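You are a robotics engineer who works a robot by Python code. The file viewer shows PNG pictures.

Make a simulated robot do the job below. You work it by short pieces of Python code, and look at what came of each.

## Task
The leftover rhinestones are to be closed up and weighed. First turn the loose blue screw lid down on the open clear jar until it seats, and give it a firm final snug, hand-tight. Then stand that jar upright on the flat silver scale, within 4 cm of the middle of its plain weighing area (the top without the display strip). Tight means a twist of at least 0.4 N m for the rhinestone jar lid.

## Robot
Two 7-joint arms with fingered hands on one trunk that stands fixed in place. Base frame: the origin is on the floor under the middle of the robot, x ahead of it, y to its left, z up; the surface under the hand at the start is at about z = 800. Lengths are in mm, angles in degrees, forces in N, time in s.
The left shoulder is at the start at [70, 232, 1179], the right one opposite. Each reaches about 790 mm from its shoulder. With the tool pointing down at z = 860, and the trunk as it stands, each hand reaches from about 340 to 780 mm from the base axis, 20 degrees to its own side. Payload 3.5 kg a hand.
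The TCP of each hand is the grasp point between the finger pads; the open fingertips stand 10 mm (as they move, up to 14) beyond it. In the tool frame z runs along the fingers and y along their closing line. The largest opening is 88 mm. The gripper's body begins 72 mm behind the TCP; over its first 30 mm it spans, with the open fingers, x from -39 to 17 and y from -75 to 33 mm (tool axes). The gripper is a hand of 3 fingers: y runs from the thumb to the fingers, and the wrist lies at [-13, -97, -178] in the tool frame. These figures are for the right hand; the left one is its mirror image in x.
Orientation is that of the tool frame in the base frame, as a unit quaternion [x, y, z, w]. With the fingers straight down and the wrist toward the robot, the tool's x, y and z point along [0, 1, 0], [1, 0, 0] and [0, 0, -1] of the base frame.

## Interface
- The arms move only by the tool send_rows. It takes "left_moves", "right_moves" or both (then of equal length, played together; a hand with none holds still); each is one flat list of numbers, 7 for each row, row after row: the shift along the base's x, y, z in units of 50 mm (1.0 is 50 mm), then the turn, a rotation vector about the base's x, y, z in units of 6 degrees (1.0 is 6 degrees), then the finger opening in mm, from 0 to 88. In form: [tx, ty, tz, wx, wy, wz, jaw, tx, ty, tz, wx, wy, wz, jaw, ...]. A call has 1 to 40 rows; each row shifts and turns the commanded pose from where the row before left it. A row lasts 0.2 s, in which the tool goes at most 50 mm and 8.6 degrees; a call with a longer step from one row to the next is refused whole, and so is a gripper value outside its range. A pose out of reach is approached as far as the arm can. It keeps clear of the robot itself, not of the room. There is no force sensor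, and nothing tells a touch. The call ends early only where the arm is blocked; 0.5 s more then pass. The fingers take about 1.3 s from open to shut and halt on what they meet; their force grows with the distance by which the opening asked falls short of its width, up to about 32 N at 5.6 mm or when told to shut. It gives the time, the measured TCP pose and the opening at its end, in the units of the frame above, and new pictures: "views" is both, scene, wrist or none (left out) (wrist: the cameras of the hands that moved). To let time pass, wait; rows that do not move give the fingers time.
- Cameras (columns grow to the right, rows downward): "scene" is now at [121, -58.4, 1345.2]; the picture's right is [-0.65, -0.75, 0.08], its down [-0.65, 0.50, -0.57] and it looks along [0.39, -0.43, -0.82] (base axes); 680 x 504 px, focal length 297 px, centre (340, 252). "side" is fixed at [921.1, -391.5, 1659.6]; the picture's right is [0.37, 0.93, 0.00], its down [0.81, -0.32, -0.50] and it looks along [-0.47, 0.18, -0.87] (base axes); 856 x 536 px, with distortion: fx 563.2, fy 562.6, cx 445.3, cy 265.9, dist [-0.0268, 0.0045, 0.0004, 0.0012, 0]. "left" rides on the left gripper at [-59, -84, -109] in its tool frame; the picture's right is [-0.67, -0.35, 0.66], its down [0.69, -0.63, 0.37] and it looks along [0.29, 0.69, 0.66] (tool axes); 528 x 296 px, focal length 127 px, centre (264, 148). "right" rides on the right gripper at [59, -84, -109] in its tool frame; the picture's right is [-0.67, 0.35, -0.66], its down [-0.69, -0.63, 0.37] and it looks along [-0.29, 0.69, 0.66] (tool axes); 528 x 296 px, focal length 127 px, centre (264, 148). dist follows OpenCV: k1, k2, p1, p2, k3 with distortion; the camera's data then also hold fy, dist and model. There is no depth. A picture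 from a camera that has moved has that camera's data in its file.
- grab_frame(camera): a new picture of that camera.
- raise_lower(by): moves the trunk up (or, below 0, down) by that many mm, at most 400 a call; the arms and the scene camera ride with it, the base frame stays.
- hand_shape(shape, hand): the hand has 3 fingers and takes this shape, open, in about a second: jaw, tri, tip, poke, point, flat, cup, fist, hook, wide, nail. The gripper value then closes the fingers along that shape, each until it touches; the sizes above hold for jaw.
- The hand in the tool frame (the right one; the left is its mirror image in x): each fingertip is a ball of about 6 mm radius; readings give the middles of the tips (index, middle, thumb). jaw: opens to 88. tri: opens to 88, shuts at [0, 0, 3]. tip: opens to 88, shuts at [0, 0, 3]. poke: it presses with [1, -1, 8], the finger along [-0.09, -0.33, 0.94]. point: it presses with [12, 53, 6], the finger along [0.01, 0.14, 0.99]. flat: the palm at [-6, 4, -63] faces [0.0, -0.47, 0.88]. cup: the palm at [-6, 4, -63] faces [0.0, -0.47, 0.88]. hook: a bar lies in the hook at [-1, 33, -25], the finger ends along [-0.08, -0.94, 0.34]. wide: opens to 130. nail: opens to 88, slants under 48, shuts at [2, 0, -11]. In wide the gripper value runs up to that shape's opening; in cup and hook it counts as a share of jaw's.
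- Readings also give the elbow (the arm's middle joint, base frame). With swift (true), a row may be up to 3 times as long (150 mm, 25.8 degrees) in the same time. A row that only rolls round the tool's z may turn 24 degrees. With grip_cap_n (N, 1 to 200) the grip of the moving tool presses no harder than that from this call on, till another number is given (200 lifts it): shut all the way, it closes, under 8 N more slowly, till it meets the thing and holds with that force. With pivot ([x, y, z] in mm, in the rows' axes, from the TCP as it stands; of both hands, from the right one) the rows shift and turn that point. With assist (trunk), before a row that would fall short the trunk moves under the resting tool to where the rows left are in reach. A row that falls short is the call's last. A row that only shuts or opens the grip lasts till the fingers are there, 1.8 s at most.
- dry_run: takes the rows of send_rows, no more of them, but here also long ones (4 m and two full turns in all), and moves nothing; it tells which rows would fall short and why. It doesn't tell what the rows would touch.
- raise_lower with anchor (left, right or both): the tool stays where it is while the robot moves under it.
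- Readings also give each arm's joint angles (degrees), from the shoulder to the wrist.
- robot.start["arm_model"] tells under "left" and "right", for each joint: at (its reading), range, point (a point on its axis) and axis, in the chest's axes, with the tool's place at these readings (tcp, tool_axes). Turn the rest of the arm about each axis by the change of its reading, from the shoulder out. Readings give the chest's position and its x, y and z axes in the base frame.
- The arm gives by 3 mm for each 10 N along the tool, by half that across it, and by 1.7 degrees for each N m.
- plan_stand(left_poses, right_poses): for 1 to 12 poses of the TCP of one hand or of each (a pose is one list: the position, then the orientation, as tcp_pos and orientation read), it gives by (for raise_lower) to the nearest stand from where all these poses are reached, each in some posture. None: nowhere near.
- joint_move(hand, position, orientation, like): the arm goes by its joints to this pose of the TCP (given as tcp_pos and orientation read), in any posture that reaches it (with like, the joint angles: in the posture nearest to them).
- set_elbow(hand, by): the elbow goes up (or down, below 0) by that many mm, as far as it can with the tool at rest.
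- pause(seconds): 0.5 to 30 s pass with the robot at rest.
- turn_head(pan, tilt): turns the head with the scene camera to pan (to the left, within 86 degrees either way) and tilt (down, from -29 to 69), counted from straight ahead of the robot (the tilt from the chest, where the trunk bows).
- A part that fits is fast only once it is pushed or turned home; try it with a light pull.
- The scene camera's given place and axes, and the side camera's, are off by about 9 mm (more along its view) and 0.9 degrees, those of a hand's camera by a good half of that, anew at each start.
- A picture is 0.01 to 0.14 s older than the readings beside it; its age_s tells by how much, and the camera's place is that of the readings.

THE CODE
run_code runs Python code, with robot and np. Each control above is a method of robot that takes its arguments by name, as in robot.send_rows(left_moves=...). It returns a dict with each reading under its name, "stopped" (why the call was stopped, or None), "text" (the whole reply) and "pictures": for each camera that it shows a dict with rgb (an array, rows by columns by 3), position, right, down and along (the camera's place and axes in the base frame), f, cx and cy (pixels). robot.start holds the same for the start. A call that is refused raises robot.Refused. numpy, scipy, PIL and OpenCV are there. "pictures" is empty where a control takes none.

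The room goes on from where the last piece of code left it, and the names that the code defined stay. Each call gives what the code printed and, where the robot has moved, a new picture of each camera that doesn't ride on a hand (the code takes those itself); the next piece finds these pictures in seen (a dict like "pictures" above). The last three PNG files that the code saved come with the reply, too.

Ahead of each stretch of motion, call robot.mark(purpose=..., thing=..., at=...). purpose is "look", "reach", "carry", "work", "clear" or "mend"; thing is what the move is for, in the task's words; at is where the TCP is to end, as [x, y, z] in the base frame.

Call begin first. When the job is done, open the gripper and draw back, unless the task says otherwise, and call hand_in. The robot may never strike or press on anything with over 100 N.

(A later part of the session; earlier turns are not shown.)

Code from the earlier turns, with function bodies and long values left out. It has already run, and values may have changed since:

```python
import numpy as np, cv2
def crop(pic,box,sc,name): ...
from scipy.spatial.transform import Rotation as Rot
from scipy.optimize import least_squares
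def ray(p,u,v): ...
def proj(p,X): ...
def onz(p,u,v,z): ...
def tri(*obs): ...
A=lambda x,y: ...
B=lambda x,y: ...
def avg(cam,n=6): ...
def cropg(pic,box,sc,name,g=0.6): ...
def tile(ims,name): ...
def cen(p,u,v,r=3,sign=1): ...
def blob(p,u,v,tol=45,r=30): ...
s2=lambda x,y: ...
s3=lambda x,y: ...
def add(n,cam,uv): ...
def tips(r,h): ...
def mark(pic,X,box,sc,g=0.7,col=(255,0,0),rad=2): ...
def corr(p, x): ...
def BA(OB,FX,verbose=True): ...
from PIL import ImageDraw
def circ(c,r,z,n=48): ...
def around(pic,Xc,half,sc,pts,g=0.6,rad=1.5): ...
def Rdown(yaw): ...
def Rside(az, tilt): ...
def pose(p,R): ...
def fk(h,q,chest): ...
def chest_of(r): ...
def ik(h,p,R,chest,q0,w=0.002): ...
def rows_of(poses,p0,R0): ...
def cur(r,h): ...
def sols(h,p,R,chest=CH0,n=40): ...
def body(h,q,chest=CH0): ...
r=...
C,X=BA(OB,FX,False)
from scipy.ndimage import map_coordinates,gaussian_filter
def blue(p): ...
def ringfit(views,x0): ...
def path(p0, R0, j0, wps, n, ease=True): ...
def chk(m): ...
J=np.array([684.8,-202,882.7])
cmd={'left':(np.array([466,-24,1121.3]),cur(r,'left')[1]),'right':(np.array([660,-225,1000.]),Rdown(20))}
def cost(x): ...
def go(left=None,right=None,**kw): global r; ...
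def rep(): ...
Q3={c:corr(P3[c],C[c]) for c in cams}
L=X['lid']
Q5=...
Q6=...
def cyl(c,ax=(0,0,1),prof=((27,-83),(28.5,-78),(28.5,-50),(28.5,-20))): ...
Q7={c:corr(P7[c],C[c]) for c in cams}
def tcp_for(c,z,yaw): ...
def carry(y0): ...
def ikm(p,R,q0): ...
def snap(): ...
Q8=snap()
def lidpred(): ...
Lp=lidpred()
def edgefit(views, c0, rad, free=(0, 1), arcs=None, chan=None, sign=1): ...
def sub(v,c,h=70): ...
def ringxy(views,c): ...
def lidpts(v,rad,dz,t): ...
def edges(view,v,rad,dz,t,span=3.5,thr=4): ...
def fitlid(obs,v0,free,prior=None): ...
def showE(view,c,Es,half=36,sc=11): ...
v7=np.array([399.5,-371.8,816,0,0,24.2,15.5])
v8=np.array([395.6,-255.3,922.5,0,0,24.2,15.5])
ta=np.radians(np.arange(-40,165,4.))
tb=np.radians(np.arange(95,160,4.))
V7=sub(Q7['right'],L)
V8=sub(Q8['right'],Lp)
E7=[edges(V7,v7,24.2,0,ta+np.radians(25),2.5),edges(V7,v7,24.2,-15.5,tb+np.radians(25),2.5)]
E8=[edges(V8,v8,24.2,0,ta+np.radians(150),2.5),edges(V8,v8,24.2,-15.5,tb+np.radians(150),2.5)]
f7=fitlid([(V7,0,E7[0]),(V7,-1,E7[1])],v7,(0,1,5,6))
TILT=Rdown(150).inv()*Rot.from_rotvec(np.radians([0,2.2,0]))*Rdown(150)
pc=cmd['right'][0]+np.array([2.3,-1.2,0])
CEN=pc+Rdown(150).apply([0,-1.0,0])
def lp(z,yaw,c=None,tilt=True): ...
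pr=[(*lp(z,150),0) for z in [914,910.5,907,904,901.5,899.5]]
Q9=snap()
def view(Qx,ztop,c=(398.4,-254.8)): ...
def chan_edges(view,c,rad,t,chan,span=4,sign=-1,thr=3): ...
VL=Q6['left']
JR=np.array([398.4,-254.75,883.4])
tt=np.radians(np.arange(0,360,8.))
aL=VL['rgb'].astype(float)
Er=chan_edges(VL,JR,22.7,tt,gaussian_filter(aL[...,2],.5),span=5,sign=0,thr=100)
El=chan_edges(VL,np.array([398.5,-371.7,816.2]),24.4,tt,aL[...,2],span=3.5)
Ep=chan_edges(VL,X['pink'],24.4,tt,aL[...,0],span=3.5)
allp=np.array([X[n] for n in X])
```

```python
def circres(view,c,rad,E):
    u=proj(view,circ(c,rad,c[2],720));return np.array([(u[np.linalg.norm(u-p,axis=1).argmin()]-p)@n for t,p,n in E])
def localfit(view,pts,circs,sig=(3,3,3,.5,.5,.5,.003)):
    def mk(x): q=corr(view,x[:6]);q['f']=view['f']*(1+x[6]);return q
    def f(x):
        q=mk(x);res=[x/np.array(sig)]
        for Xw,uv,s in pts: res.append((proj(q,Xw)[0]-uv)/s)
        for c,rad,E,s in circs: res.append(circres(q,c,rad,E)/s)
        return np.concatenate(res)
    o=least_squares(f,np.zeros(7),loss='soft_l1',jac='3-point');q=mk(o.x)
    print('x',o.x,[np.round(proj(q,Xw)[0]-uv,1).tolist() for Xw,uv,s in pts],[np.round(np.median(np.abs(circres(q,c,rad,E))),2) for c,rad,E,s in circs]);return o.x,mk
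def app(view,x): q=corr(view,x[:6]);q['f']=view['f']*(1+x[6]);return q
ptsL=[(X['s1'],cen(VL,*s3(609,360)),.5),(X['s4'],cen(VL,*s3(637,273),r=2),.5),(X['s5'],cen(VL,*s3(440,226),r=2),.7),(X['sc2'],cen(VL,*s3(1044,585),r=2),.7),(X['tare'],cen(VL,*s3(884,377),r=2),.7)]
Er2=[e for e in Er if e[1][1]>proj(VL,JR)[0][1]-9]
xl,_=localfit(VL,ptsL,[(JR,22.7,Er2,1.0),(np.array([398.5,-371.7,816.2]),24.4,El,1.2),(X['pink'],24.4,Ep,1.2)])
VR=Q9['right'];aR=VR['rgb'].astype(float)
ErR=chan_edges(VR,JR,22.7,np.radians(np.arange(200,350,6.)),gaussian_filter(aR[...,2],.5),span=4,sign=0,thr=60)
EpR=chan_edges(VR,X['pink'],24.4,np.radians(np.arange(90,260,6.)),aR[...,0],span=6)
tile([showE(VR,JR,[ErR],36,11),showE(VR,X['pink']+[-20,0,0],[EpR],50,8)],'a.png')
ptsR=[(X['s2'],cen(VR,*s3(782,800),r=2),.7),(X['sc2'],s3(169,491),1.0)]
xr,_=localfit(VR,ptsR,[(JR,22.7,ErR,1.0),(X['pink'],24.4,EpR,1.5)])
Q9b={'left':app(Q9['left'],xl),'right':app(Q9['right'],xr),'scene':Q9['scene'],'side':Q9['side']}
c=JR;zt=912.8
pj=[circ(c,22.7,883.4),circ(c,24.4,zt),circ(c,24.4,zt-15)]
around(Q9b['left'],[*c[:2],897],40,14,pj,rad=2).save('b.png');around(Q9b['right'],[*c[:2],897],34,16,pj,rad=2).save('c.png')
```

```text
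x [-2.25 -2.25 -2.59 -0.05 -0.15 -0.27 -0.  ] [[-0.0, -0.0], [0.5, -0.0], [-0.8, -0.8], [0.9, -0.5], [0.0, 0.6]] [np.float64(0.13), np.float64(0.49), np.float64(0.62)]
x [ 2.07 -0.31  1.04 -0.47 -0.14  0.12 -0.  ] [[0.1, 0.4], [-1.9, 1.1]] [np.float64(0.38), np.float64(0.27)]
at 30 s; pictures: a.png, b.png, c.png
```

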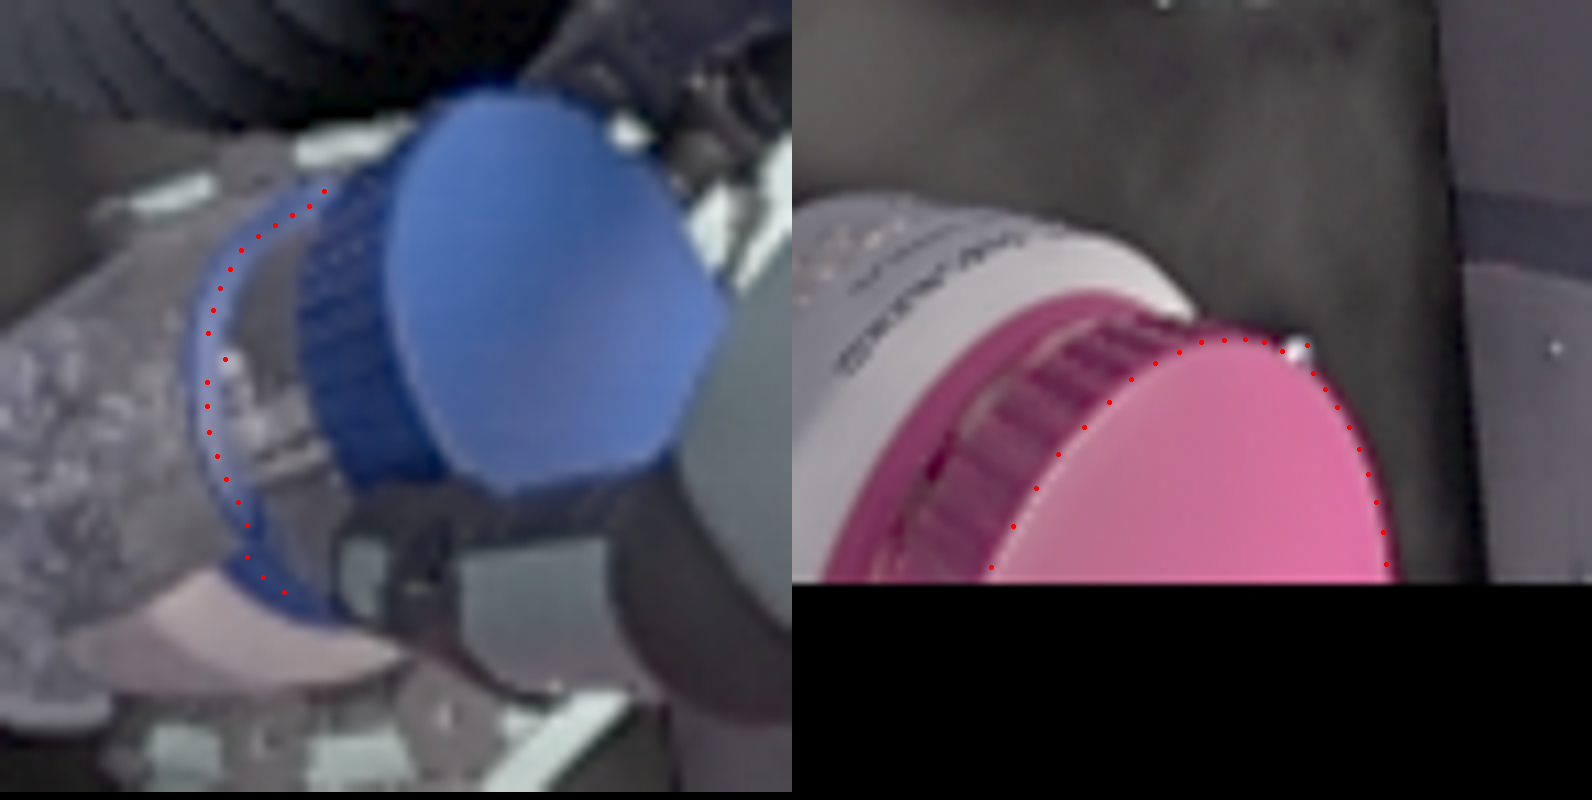

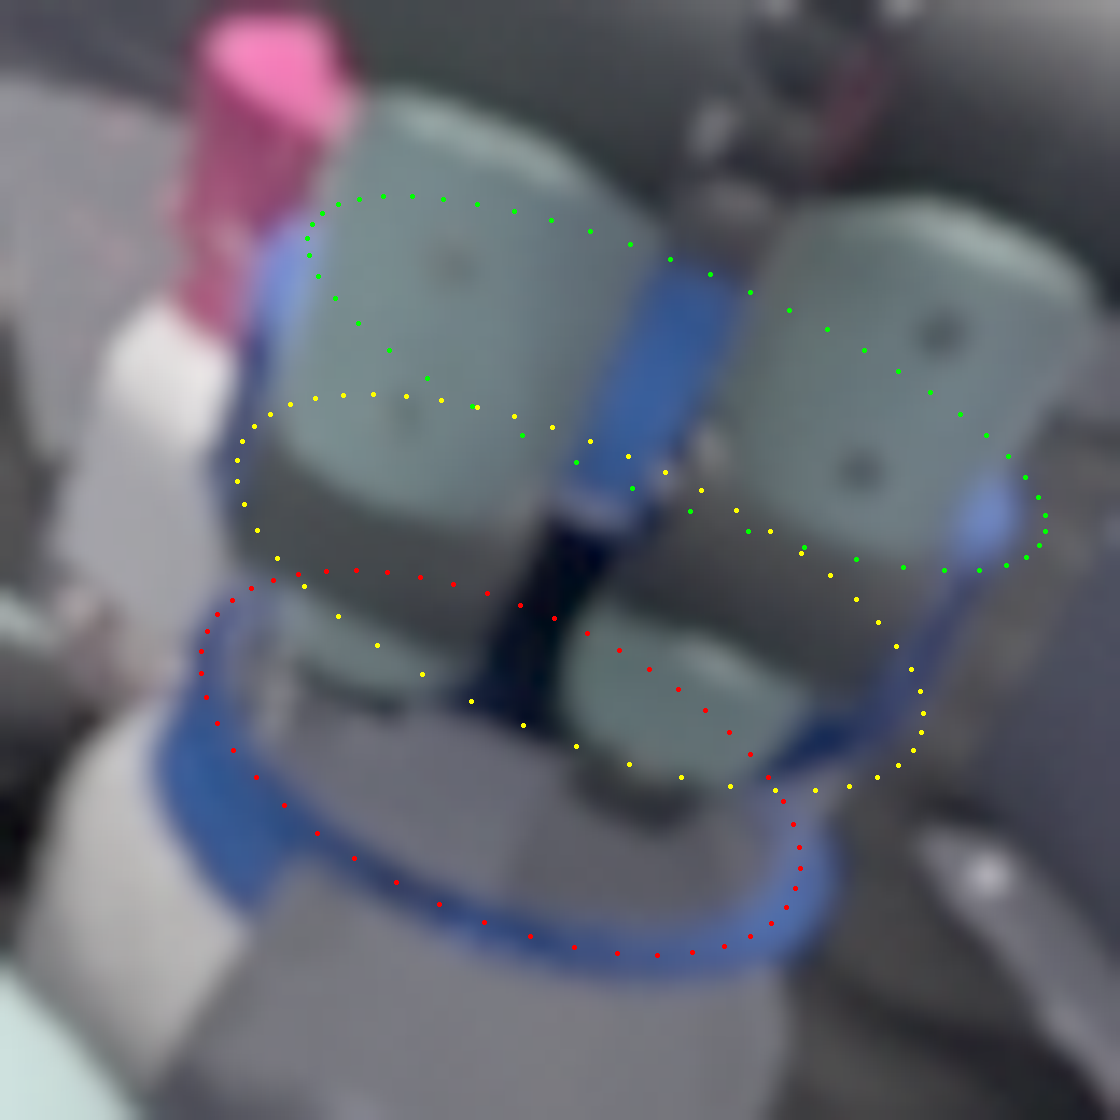

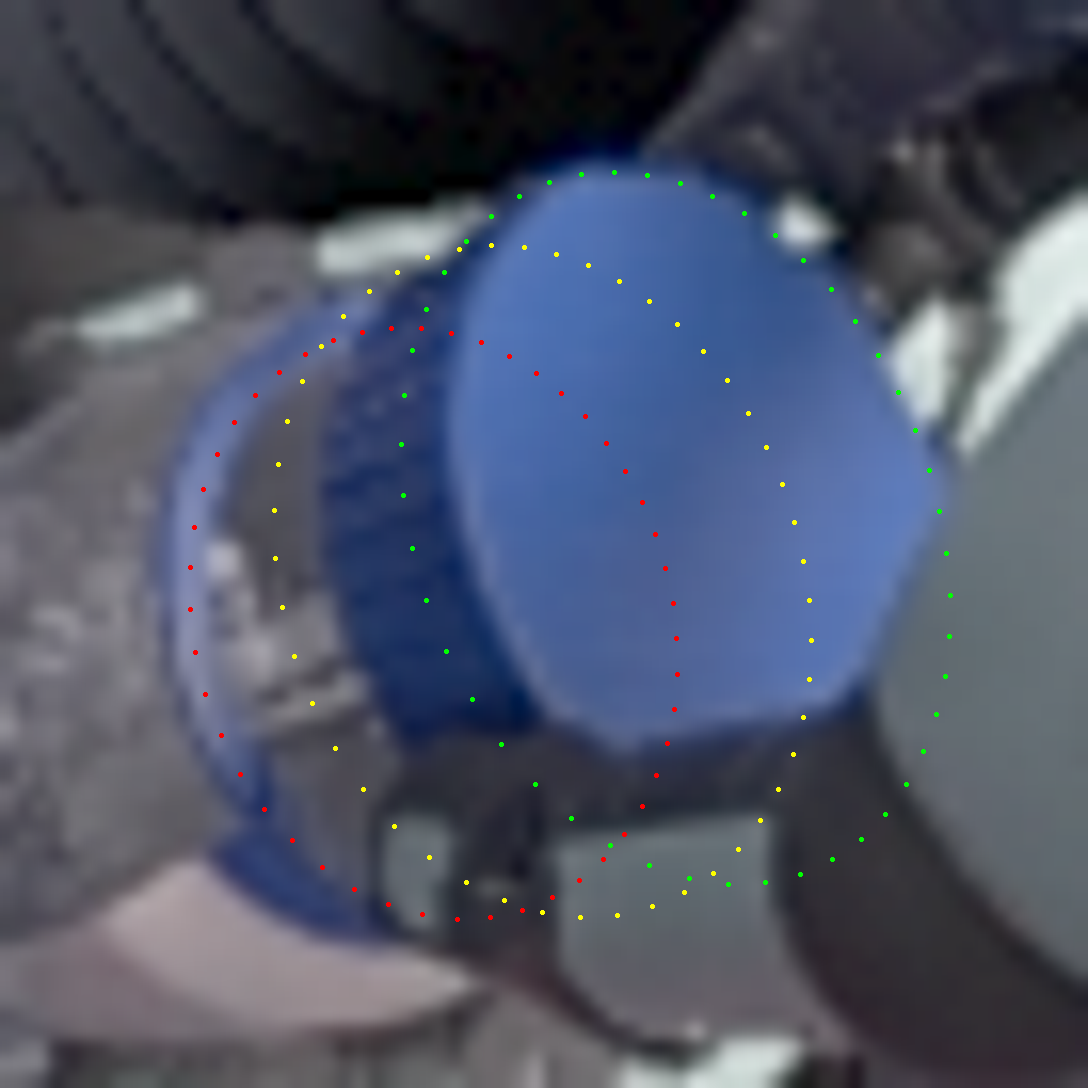

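```python
def unbox(view,c,half,sc,pts):
    u,v=proj(view,c)[0];b=(int(u-half),int(v-half));return np.array([(b[0]+x/sc-.5,b[1]+y/sc-.5) for x,y in pts])
def fitpts(obs,v0,free):
    tt=np.linspace(0,2*np.pi,1440)
    def f(x):
        v=np.array(v0,float);v[list(free)]=x;res=[]
        for view,dz,pp,s in obs:
            u=proj(view,lidpts(v,v[5],dz*v[6],tt));tn=np.gradient(u,axis=0);tn/=np.linalg.norm(tn,axis=1)[:,None]
            for p in pp:
                k=np.linalg.norm(u-p,axis=1).argmin();d=u[k]-p;res.append((d[0]*tn[k,1]-d[1]*tn[k,0])/s)
        return np.array(res)
    o=least_squares(f,np.array(v0,float)[list(free)],loss='soft_l1',jac='3-point',diff_step=1e-4);v=np.array(v0,float);v[list(free)]=o.x
    return v,o.fun.round(1),np.sqrt(np.diag(np.linalg.pinv(o.jac.T@o.jac)))
c3=[*JR[:2],897]
obs=[(Q9b['left'],0,unbox(Q9b['left'],c3,40,14,[(258,290),(285,222),(700,262),(600,532),(1018,515)]),.7),
(Q9b['left'],-1,unbox(Q9b['left'],c3,40,14,[(218,470),(500,722),(840,760),(895,715)]),.7),
(Q9b['right'],0,unbox(Q9b['right'],c3,34,16,[(447,440),(470,570),(530,700),(500,230),(610,162),(720,185),(830,265),(900,375),(950,470)]),.7),
(Q9b['right'],-1,unbox(Q9b['right'],c3,34,16,[(322,480),(345,630),(400,745),(345,370)]),.7),
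(Q9['scene'],0,unbox(Q9['scene'],[398.4,-254.8,880],28,14,[(197,270),(235,375),(240,170),(577,262)]),.5)]
v,res,sdv=fitpts(obs,[398,-252,912.8,.5,.5,24.4,14.8],(0,1,2,3,4));print(v,res,sdv)
print('bottom centre',lidpts(v,0,-14.8,np.zeros(1))[0]-JR)
v2,res,sdv=fitpts(obs,v,(0,1,2,3,4,5,6));print(v2,sdv,lidpts(v2,0,-v2[6],np.zeros(1))[0]-JR)
```

```text
[ 397.18 -251.59  912.73   -2.3    -1.85   24.4    14.8 ] [ 0.8 -0.9  0.1  1.2 -0.1 -1.9 -2.7 -2.2 -0.7  0.5  0.7  0.7  0.7  1.
  0.4  0.3 -0.4  0.5 -0.3 -0.7 -0.9 -0.2  0.4  0.7  1.4  1. ] [0.56 0.31 0.34 1.11 1.35]
bottom centre [-0.74  2.57 14.55]
[ 397.35 -251.79  912.5    -2.5    -2.23   24.78   12.53] [0.4  0.29 0.3  1.12 1.1  0.26 0.58] [-0.57  2.42 16.59]
at 30 s; pictures: none, as the robot has not moved
```

```python
CEN0=CEN.copy();CEN=CEN0+np.array([1.0,-2.1,0])
mid=(CEN+CEN0)/2
pr=[(*lp(905,150,CEN0),0),(*lp(907,150,mid),0),(*lp(907,150),0),(*lp(906.5,150),0),(*lp(905,150),0),(*lp(903.5,150),0)]
robot.mark(purpose='mend',thing='blue screw lid',at=[float(v) for v in pr[-1][0]])
go(right=pr)
Q10=snap()
def view2(Qx,zt):
    c=JR;pj=[circ(c,22.7,883.4),circ(c,24.4,zt),circ(c,24.4,zt-15)]
    tile([around(app(Qx['left'],xl),[*c[:2],893],42,10,pj,rad=2),around(app(Qx['right'],xr),[*c[:2],893],36,12,pj,rad=2)],'a.png')
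    tile([around(Qx['scene'],[*c[:2],880],28,14,pj,rad=2),around(Qx['side'],[*c[:2],880],32,12,pj,rad=2)],'b.png')
view2(Q10,cur(r,'right')[0][2]+6.2)
```

```text
t 31.9 stopped None
left [ 397.8 -260.6  837.7] dpos [-1.12 -0.19 -0.3 ] drot [ 0.2  -0.01  0.19] gap 43.1 [[-5.4, 31.5, 3.4], [9.3, 32.6, 3.1], [-0.8, -28.6, 2.2]] [46.8, -1.7, -73.2, 82.7, -8.0, -57.8, 155.7]
right [ 400.7 -257.8  907.1] dpos [ 0.5  -0.25  3.6 ] drot [ 0.03 -0.2   0.  ] gap 38.6 [[4.8, 26.3, 3.4], [-9.2, 26.2, 2.7], [-0.7, -27.2, 1.5]] [62.2, 65.3, -58.1, 95.3, 158.7, -121.1, -65.4]
at 32 s; pictures: scene, side, a.png, b.png
```

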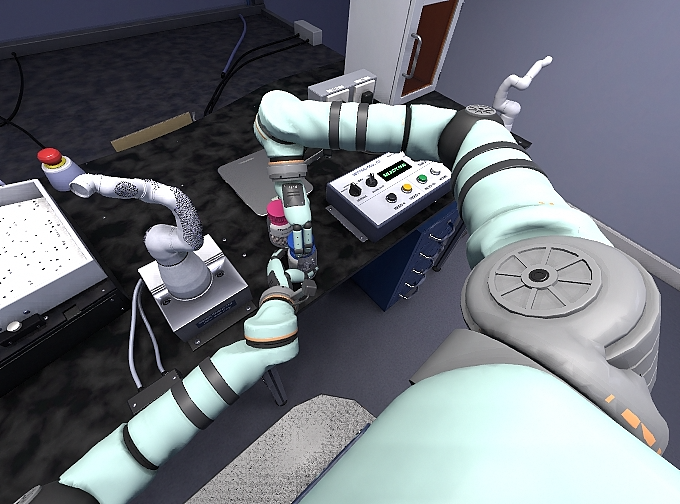

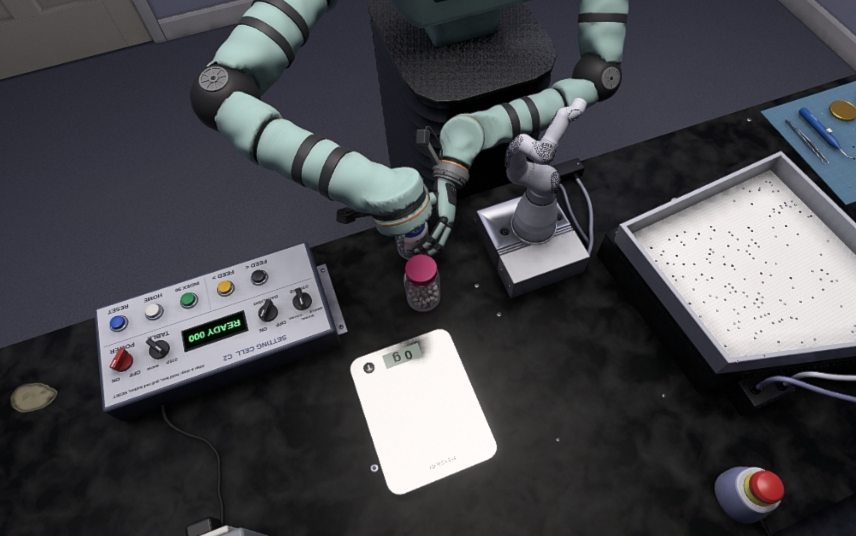

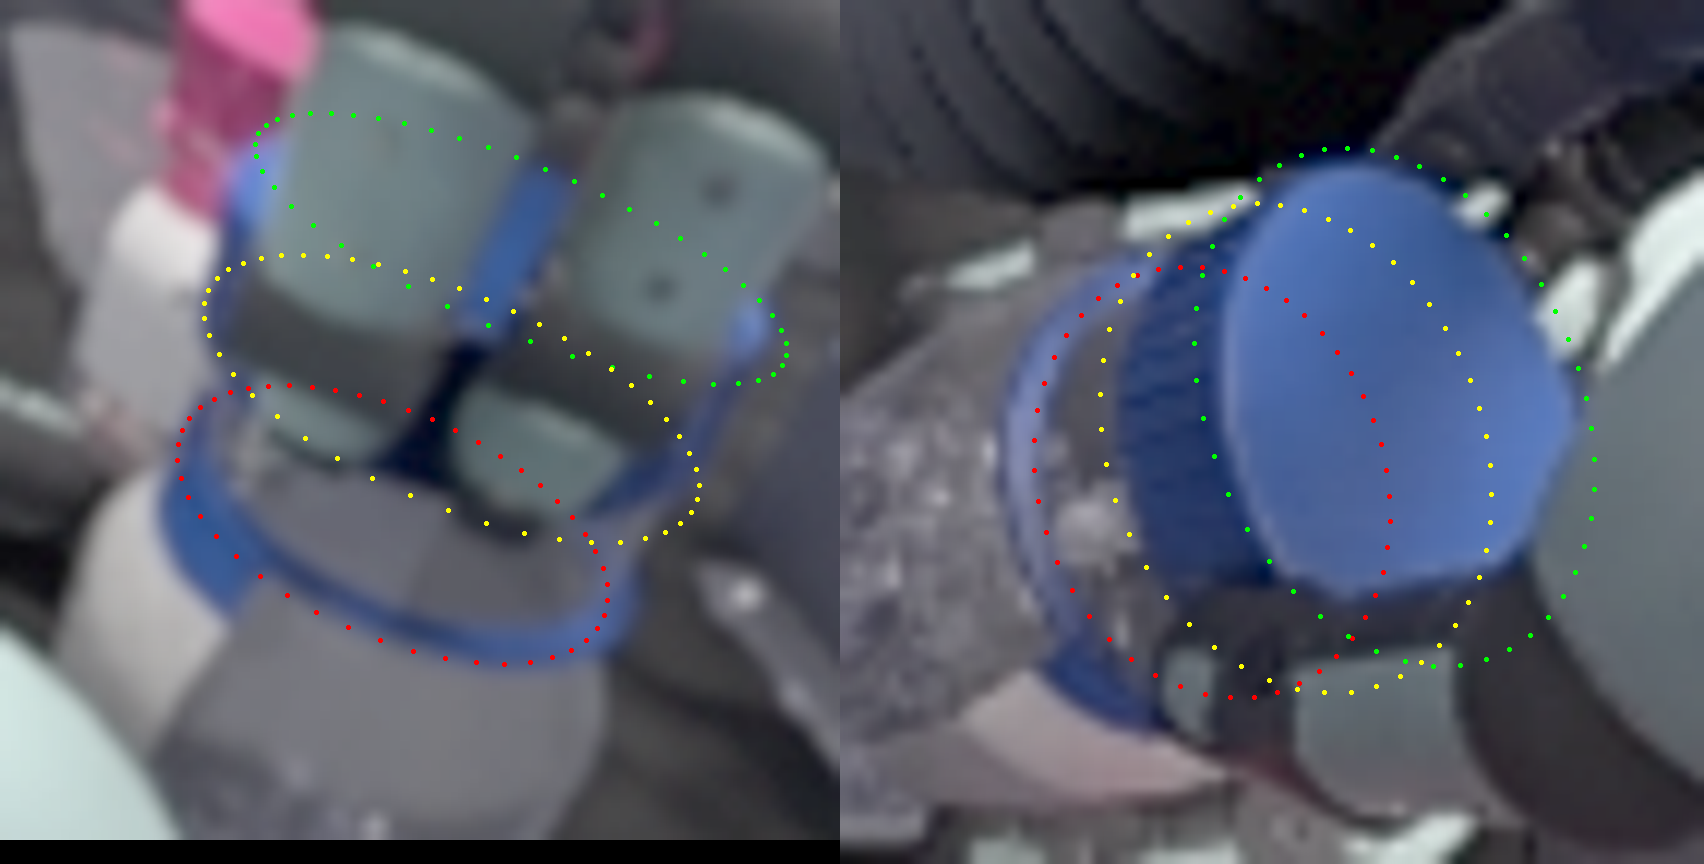

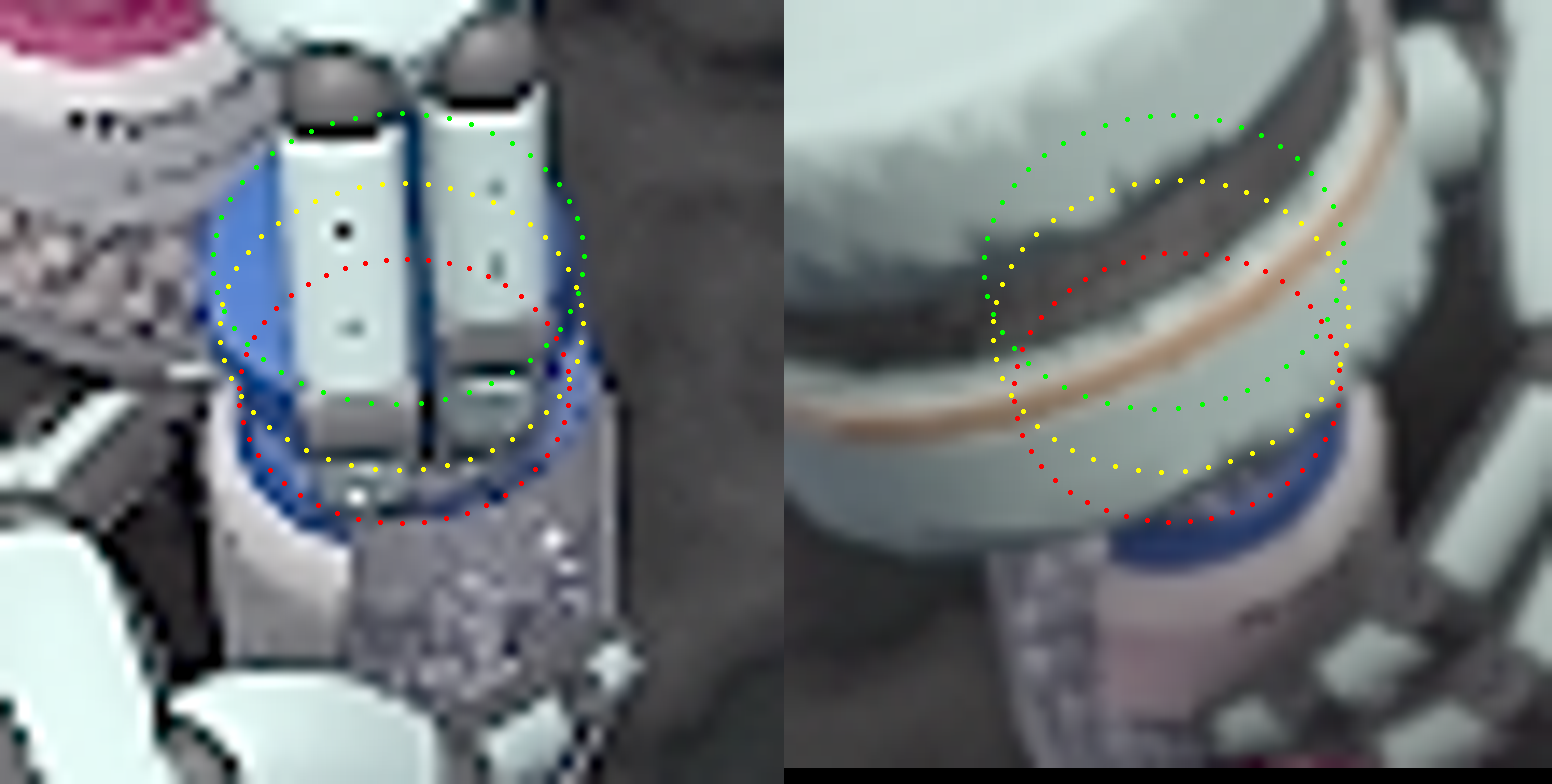

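```python
Vl,Vr=app(Q10['left'],xl),app(Q10['right'],xr)
around(Vl,c3,40,14,[],g=.5).save('a.png');around(Vr,c3,34,16,[],g=.5).save('b.png')
tile([around(Q10['scene'],c3,22,18,[],g=.6),around(Q9['scene'],c3,22,18,[],g=.6)],'c.png')
def ringedges(V,arc):
    return chan_edges(V,JR,22.7,np.radians(np.arange(*arc,5.)),gaussian_filter(V['rgb'].astype(float)[...,2]-0.7*V['rgb'].astype(float)[...,0],.5),span=4,sign=0,thr=20)
for nm,Qx in (('Q8',Q8),('Q9',Q9),('Q10',Q10)):
    vs=[(app(Qx['left'],xl),(90,230)),(app(Qx['right'],xr),(220,330)),(Qx['side'],(-30,50))]
    Es=[ringedges(V,a) for V,a in vs]
    for idx in ((0,),(1,),(0,1,2)):
        o=least_squares(lambda x:np.concatenate([circres(vs[i][0],np.r_[x,883.4],22.7,Es[i]) for i in idx]),JR[:2],loss='soft_l1',f_scale=.4,diff_step=1e-4)
        print(nm,idx,o.x-JR[:2])
```

```text
Q8 (0,) [0.64 0.62]
Q8 (1,) [0.52 0.17]
Q8 (0, 1, 2) [0.68 0.28]
Q9 (0,) [-0.53  1.03]
Q9 (1,) [-0.46 -0.5 ]
Q9 (0, 1, 2) [ 0.02 -0.12]
Q10 (0,) [ 2.07 -1.19]
Q10 (1,) [ 0.87 -1.44]
Q10 (0, 1, 2) [ 1.87 -1.44]
at 32 s; pictures: a.png, b.png, c.png
```

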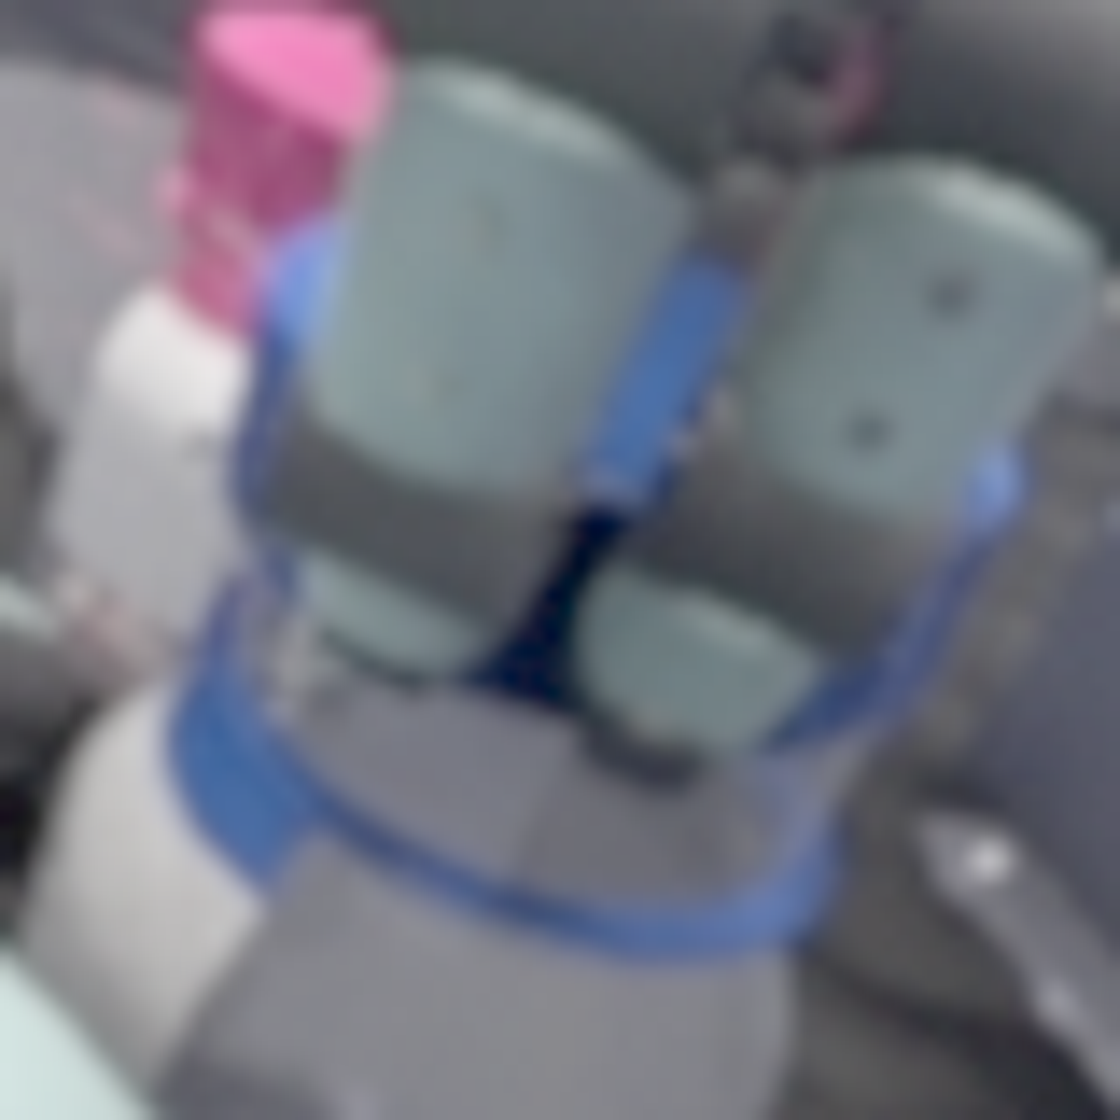

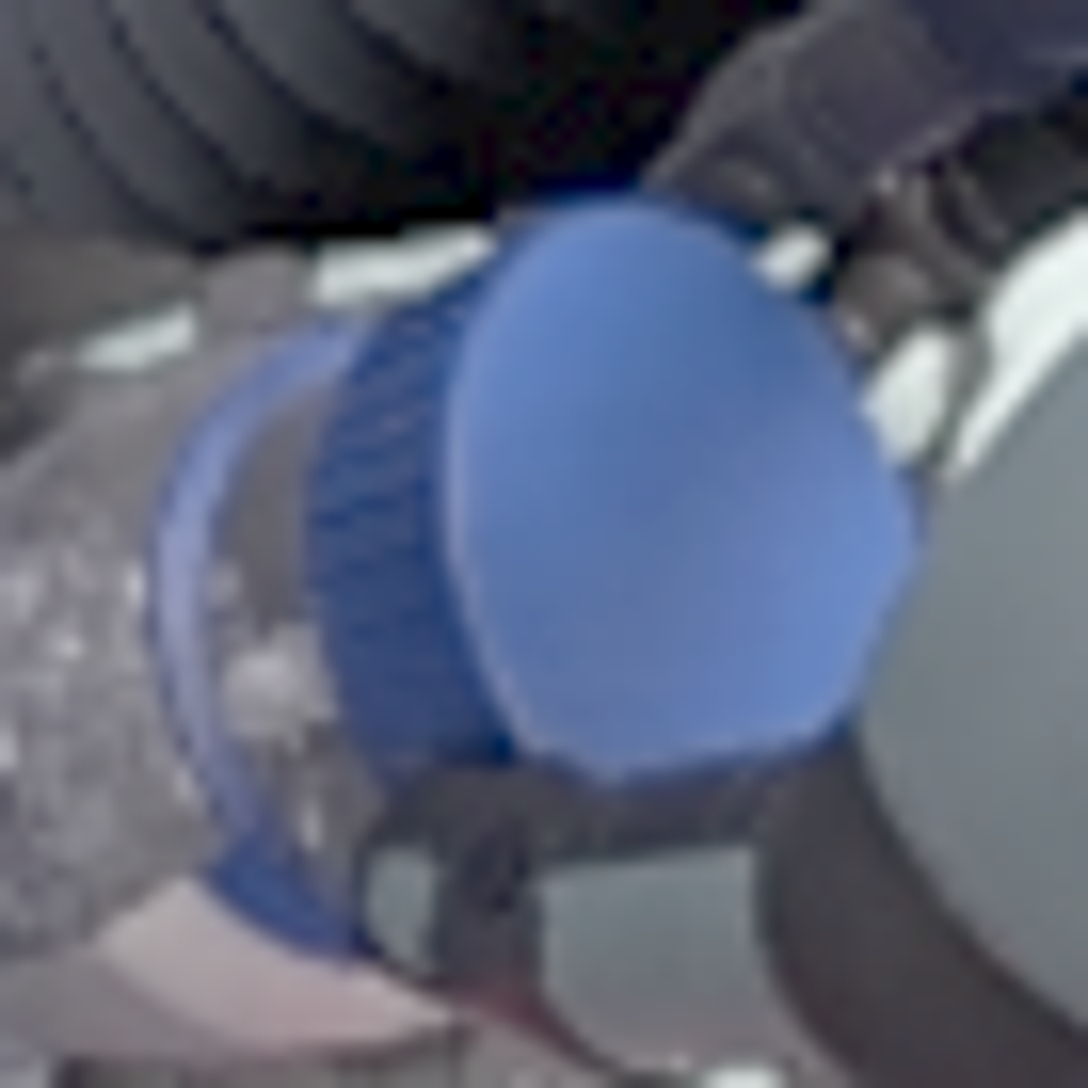

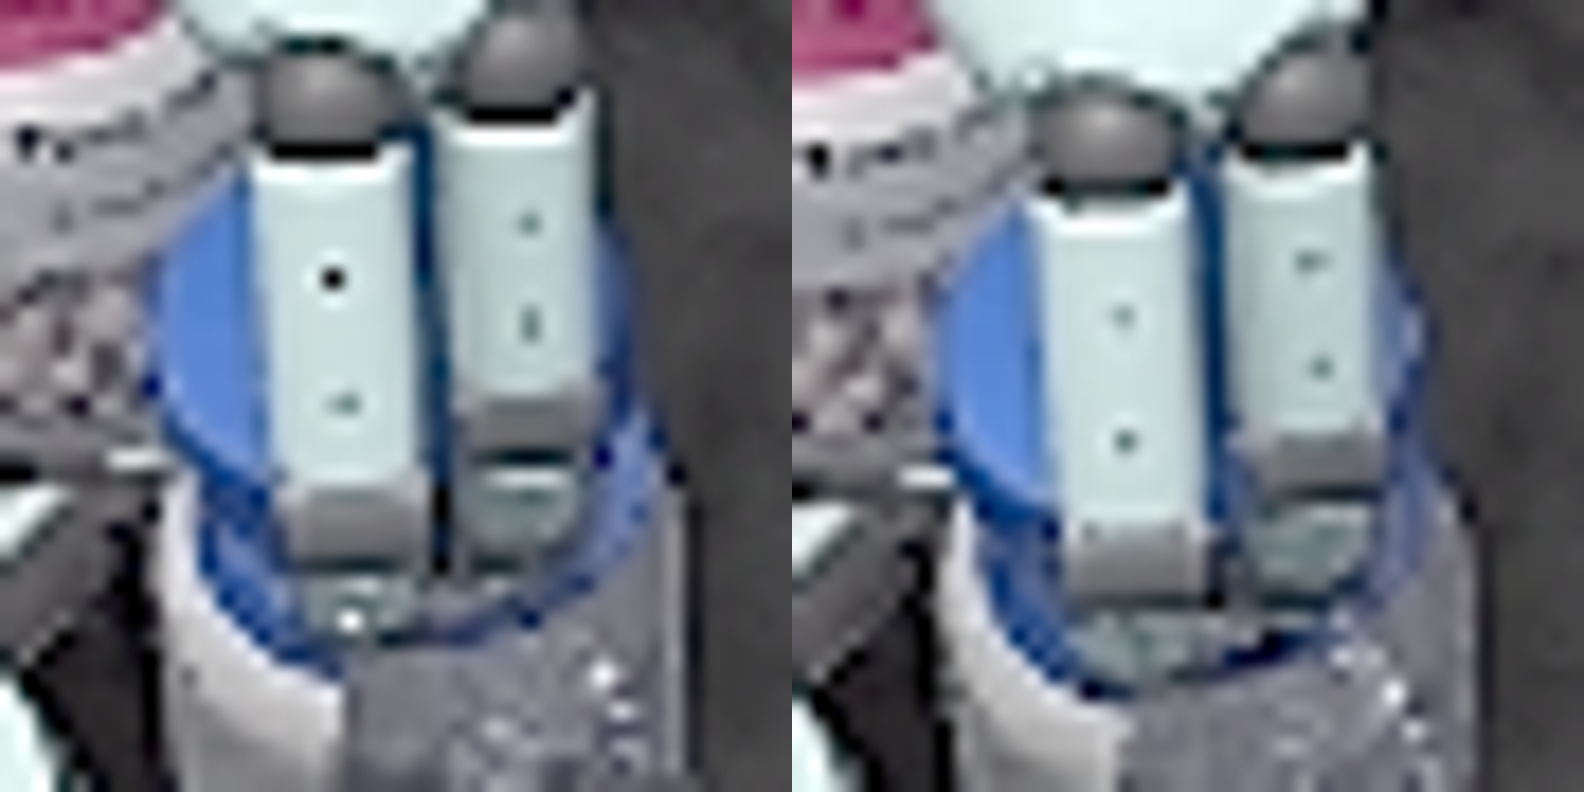

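```python
obs=[(Vl,0,unbox(Vl,c3,40,14,[(268,290),(305,228),(705,252),(618,503),(1027,480)]),.7),
(Vl,-1,unbox(Vl,c3,40,14,[(230,480),(520,692),(820,740),(920,680)]),.7),
(Vr,0,unbox(Vr,c3,34,16,[(440,480),(458,600),(520,735),(490,280),(615,198),(720,228),(800,305),(868,410),(920,510)]),.7),
(Vr,-1,unbox(Vr,c3,34,16,[(308,530),(325,660),(380,785),(340,390)]),.7),
(Q10['scene'],0,unbox(Q10['scene'],c3,22,18,[(152,320),(200,450),(215,195),(632,290)]),.5)]
for free in [(0,1,2,3,4),(0,1,2,3,4,5,6)]:
    v,res,sdv=fitpts(obs,[398,-253,912.8,-1,-1,24.4,14.8],free);print(v,res,sdv,'bottom',lidpts(v,0,-14.8,np.zeros(1))[0]-JR)
# neck radius and top in the earlier, open view
V6=app(Q6['left'],xl)
tile([around(V6,[*JR[:2],892],36,12,[circ(JR,21,898),circ(JR,21,884)],g=.8,rad=1.5),around(Q6['scene'],[*JR[:2],890],20,20,[circ(JR,21,898)],g=.5,rad=1.5)],'a.png')
tile([around(Q3['right'],[*J[:2],890],36,12,[],g=.45),around(Q5['right'],[*JR[:2],890],36,12,[],g=.45)],'b.png')
```

```text
[ 400.09 -253.47  912.98   -5.81    1.34   24.4    14.8 ] [ 0.1 -1.   0.1  1.2 -0.2 -1.  -3.  -1.7 -1.1  0.7  0.7  0.1  0.3  0.4
  0.1 -0.6 -0.5  0.8 -0.7 -0.7 -0.7 -1.  -0.3  0.5 -0.4  1.1] [0.45 0.3  0.33 1.14 1.25] bottom [ 1.35 -0.22 14.86]
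[ 400.05 -253.69  912.65   -5.53    0.89   24.43   12.87] [ 0.1 -0.6  0.4  0.3 -0.3 -0.3 -0.6  0.1 -1.3  0.   0.1 -0.4 -0.2  0.5
  0.5 -0.1 -0.1  1.2  0.4  0.5  0.5 -0.3 -0.1  0.6 -0.3  0.8] [0.39 0.27 0.3  1.12 1.02 0.24 0.57] bottom [ 1.42 -0.37 14.52]
at 32 s; pictures: a.png, b.png
```

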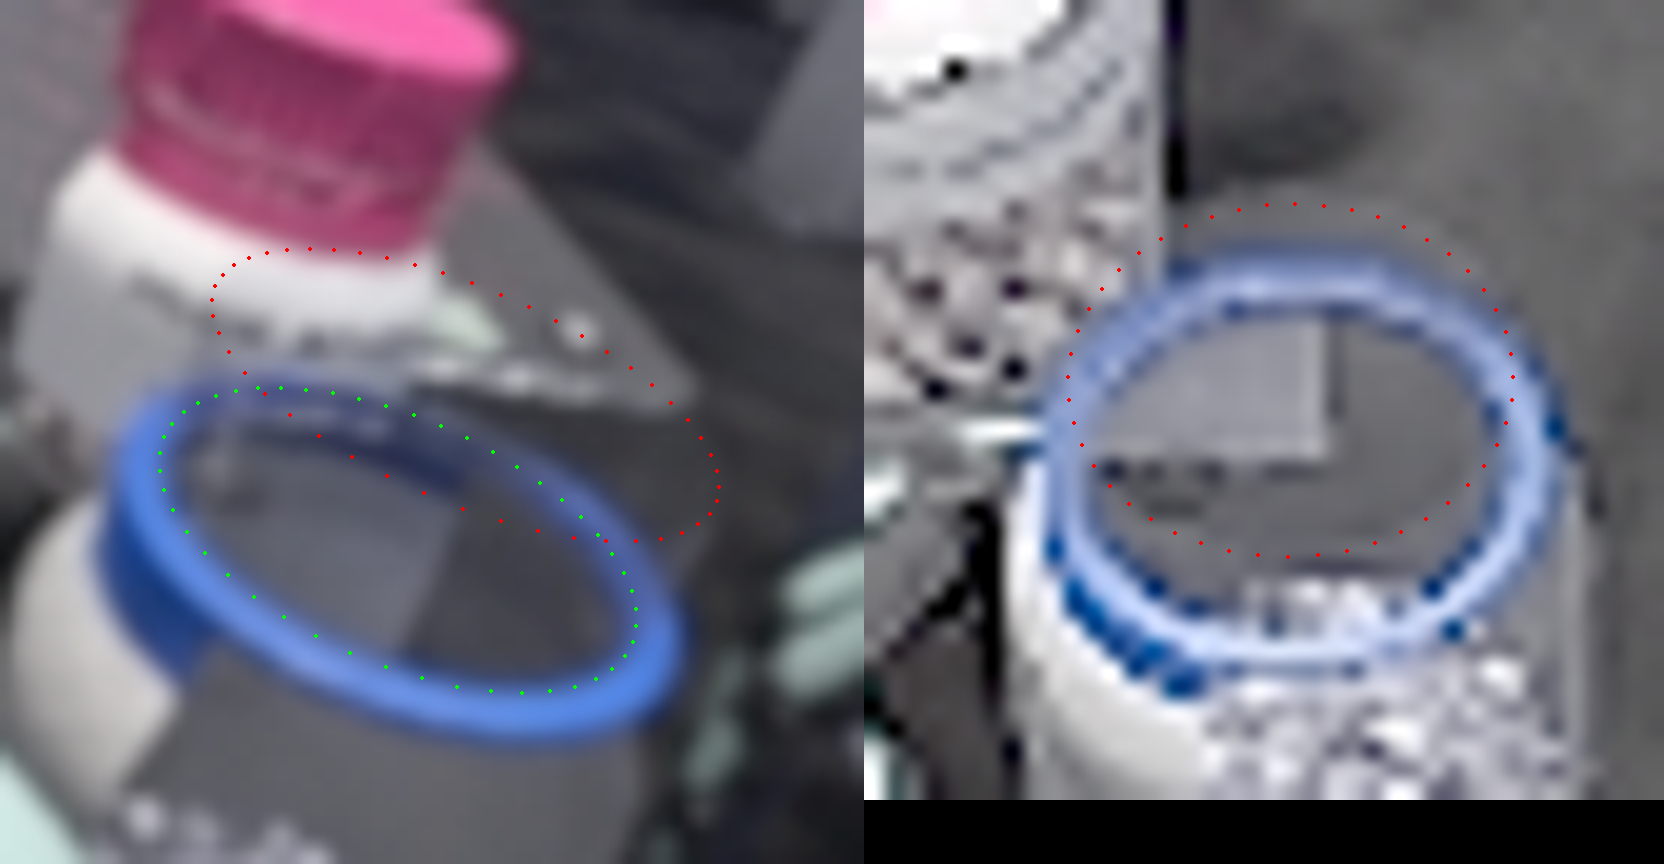

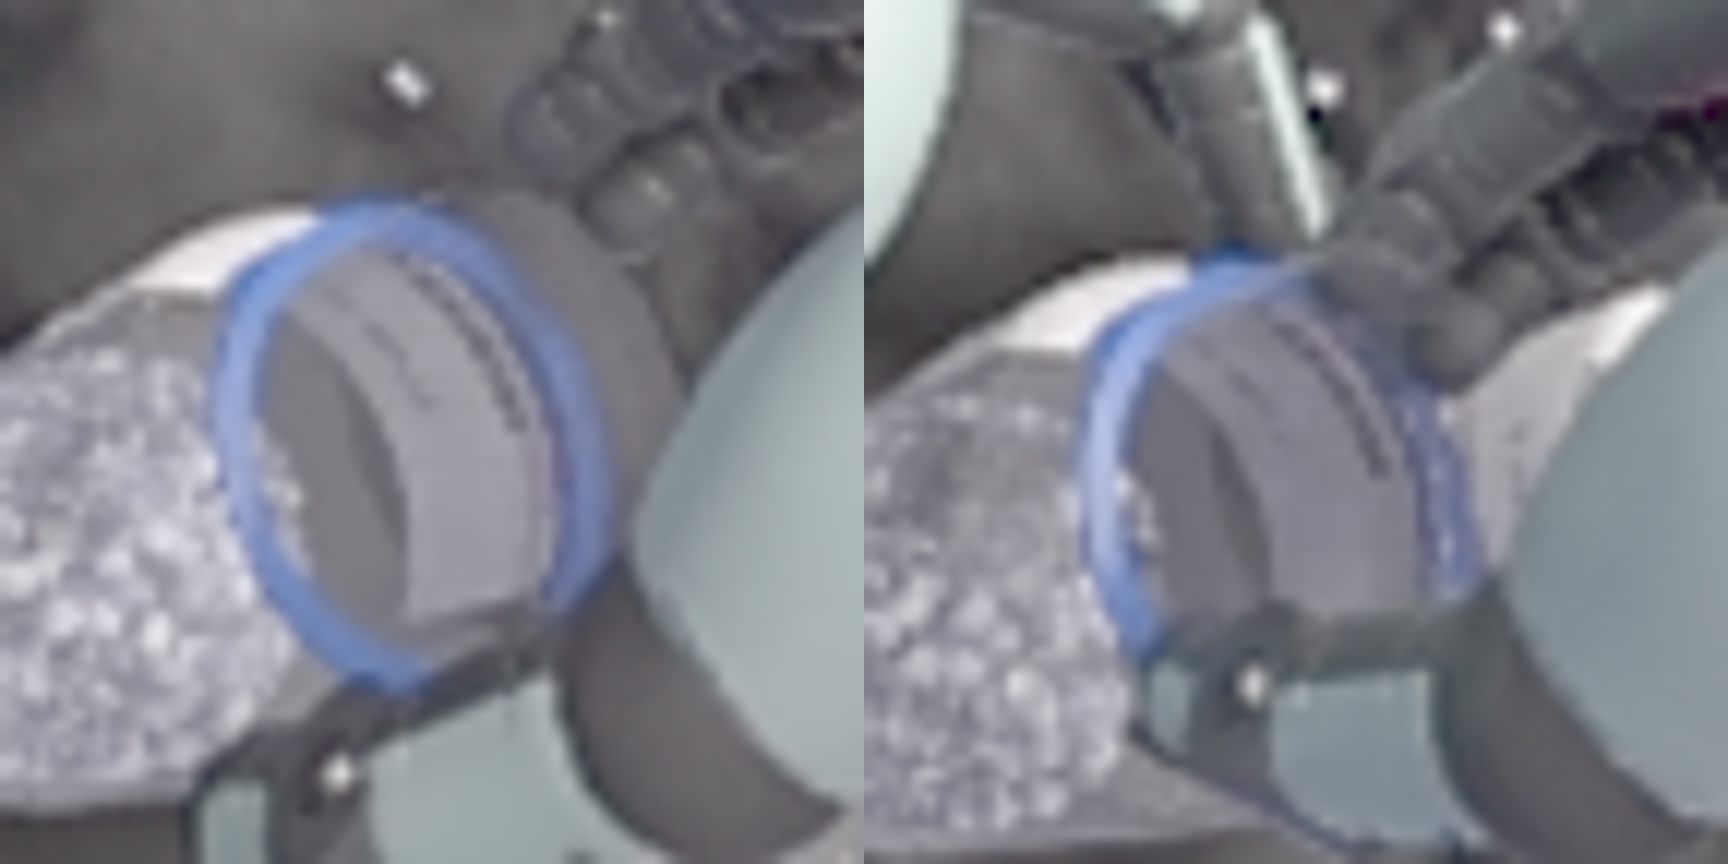

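```python
p0_,R0_=cmd['right'];R1_=Rot.from_rotvec(np.radians([4.0,-0.5,0]))*R0_
pb=p0_+R0_.apply([0,-1,8.5]);p1_=pb-R1_.apply([0,-1,8.5])
pr=[(p0_+[0,0,4],R0_,0),((p0_+p1_)/2+[0,0,7],Rot.from_rotvec(np.radians([2.0,-0.25,0]))*R0_,0),(p1_+[0,0,8.5],R1_,0)]
robot.mark(purpose='mend',thing='blue screw lid',at=[float(v) for v in pr[-1][0]])
go(right=pr)
Q11=snap()
Vl,Vr=app(Q11['left'],xl),app(Q11['right'],xr);c3=[*JR[:2],900]
pj=[circ(JR,22.7,883.4),circ(JR,24.4,918.2),circ(JR,24.4,903.5)]
around(Vl,c3,40,14,pj,g=.5).save('a.png');around(Vr,c3,34,16,pj,g=.5).save('b.png')
tile([around(Q11['scene'],c3,22,18,pj,g=.6),around(Q11['side'],c3,22,18,pj,g=.6)],'c.png')
def ringpos(Qx):
    vs=[(app(Qx['left'],xl),(90,230)),(app(Qx['right'],xr),(220,330)),(Qx['side'],(-30,50))]
    Es=[ringedges(V,a) for V,a in vs]
    for idx in ((0,),(1,),(0,1,2)):
        o=least_squares(lambda x:np.concatenate([circres(vs[i][0],np.r_[x,883.4],22.7,Es[i]) for i in idx]),JR[:2],loss='soft_l1',f_scale=.4,diff_step=1e-4)
        print(idx,o.x-JR[:2])
ringpos(Q11)
```

```text
t 32.8 stopped None
left [ 397.7 -260.4  837.8] dpos [-1.22  0.01 -0.2 ] drot [ 0.2  -0.09  0.05] gap 42.7 [[-5.4, 31.5, 3.4], [7.8, 34.1, 3.0], [-0.8, -28.6, 2.2]] [46.7, -1.6, -73.2, 82.9, -8.1, -57.9, 155.7]
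right [ 401.2 -260.5  913.5] dpos [ 1.07 -2.35  1.49] drot [0.16 0.04 0.08] gap 38.3 [[4.8, 26.3, 3.4], [-9.2, 26.2, 2.7], [0.1, -27.0, 1.7]] [60.7, 66.7, -55.8, 95.2, 160.9, -120.6, -68.9]
(0,) [1.38 0.04]
(1,) [-0.38  0.34]
(0, 1, 2) [1.3  0.05]
at 33 s; pictures: scene, side, a.png, b.png, c.png
```

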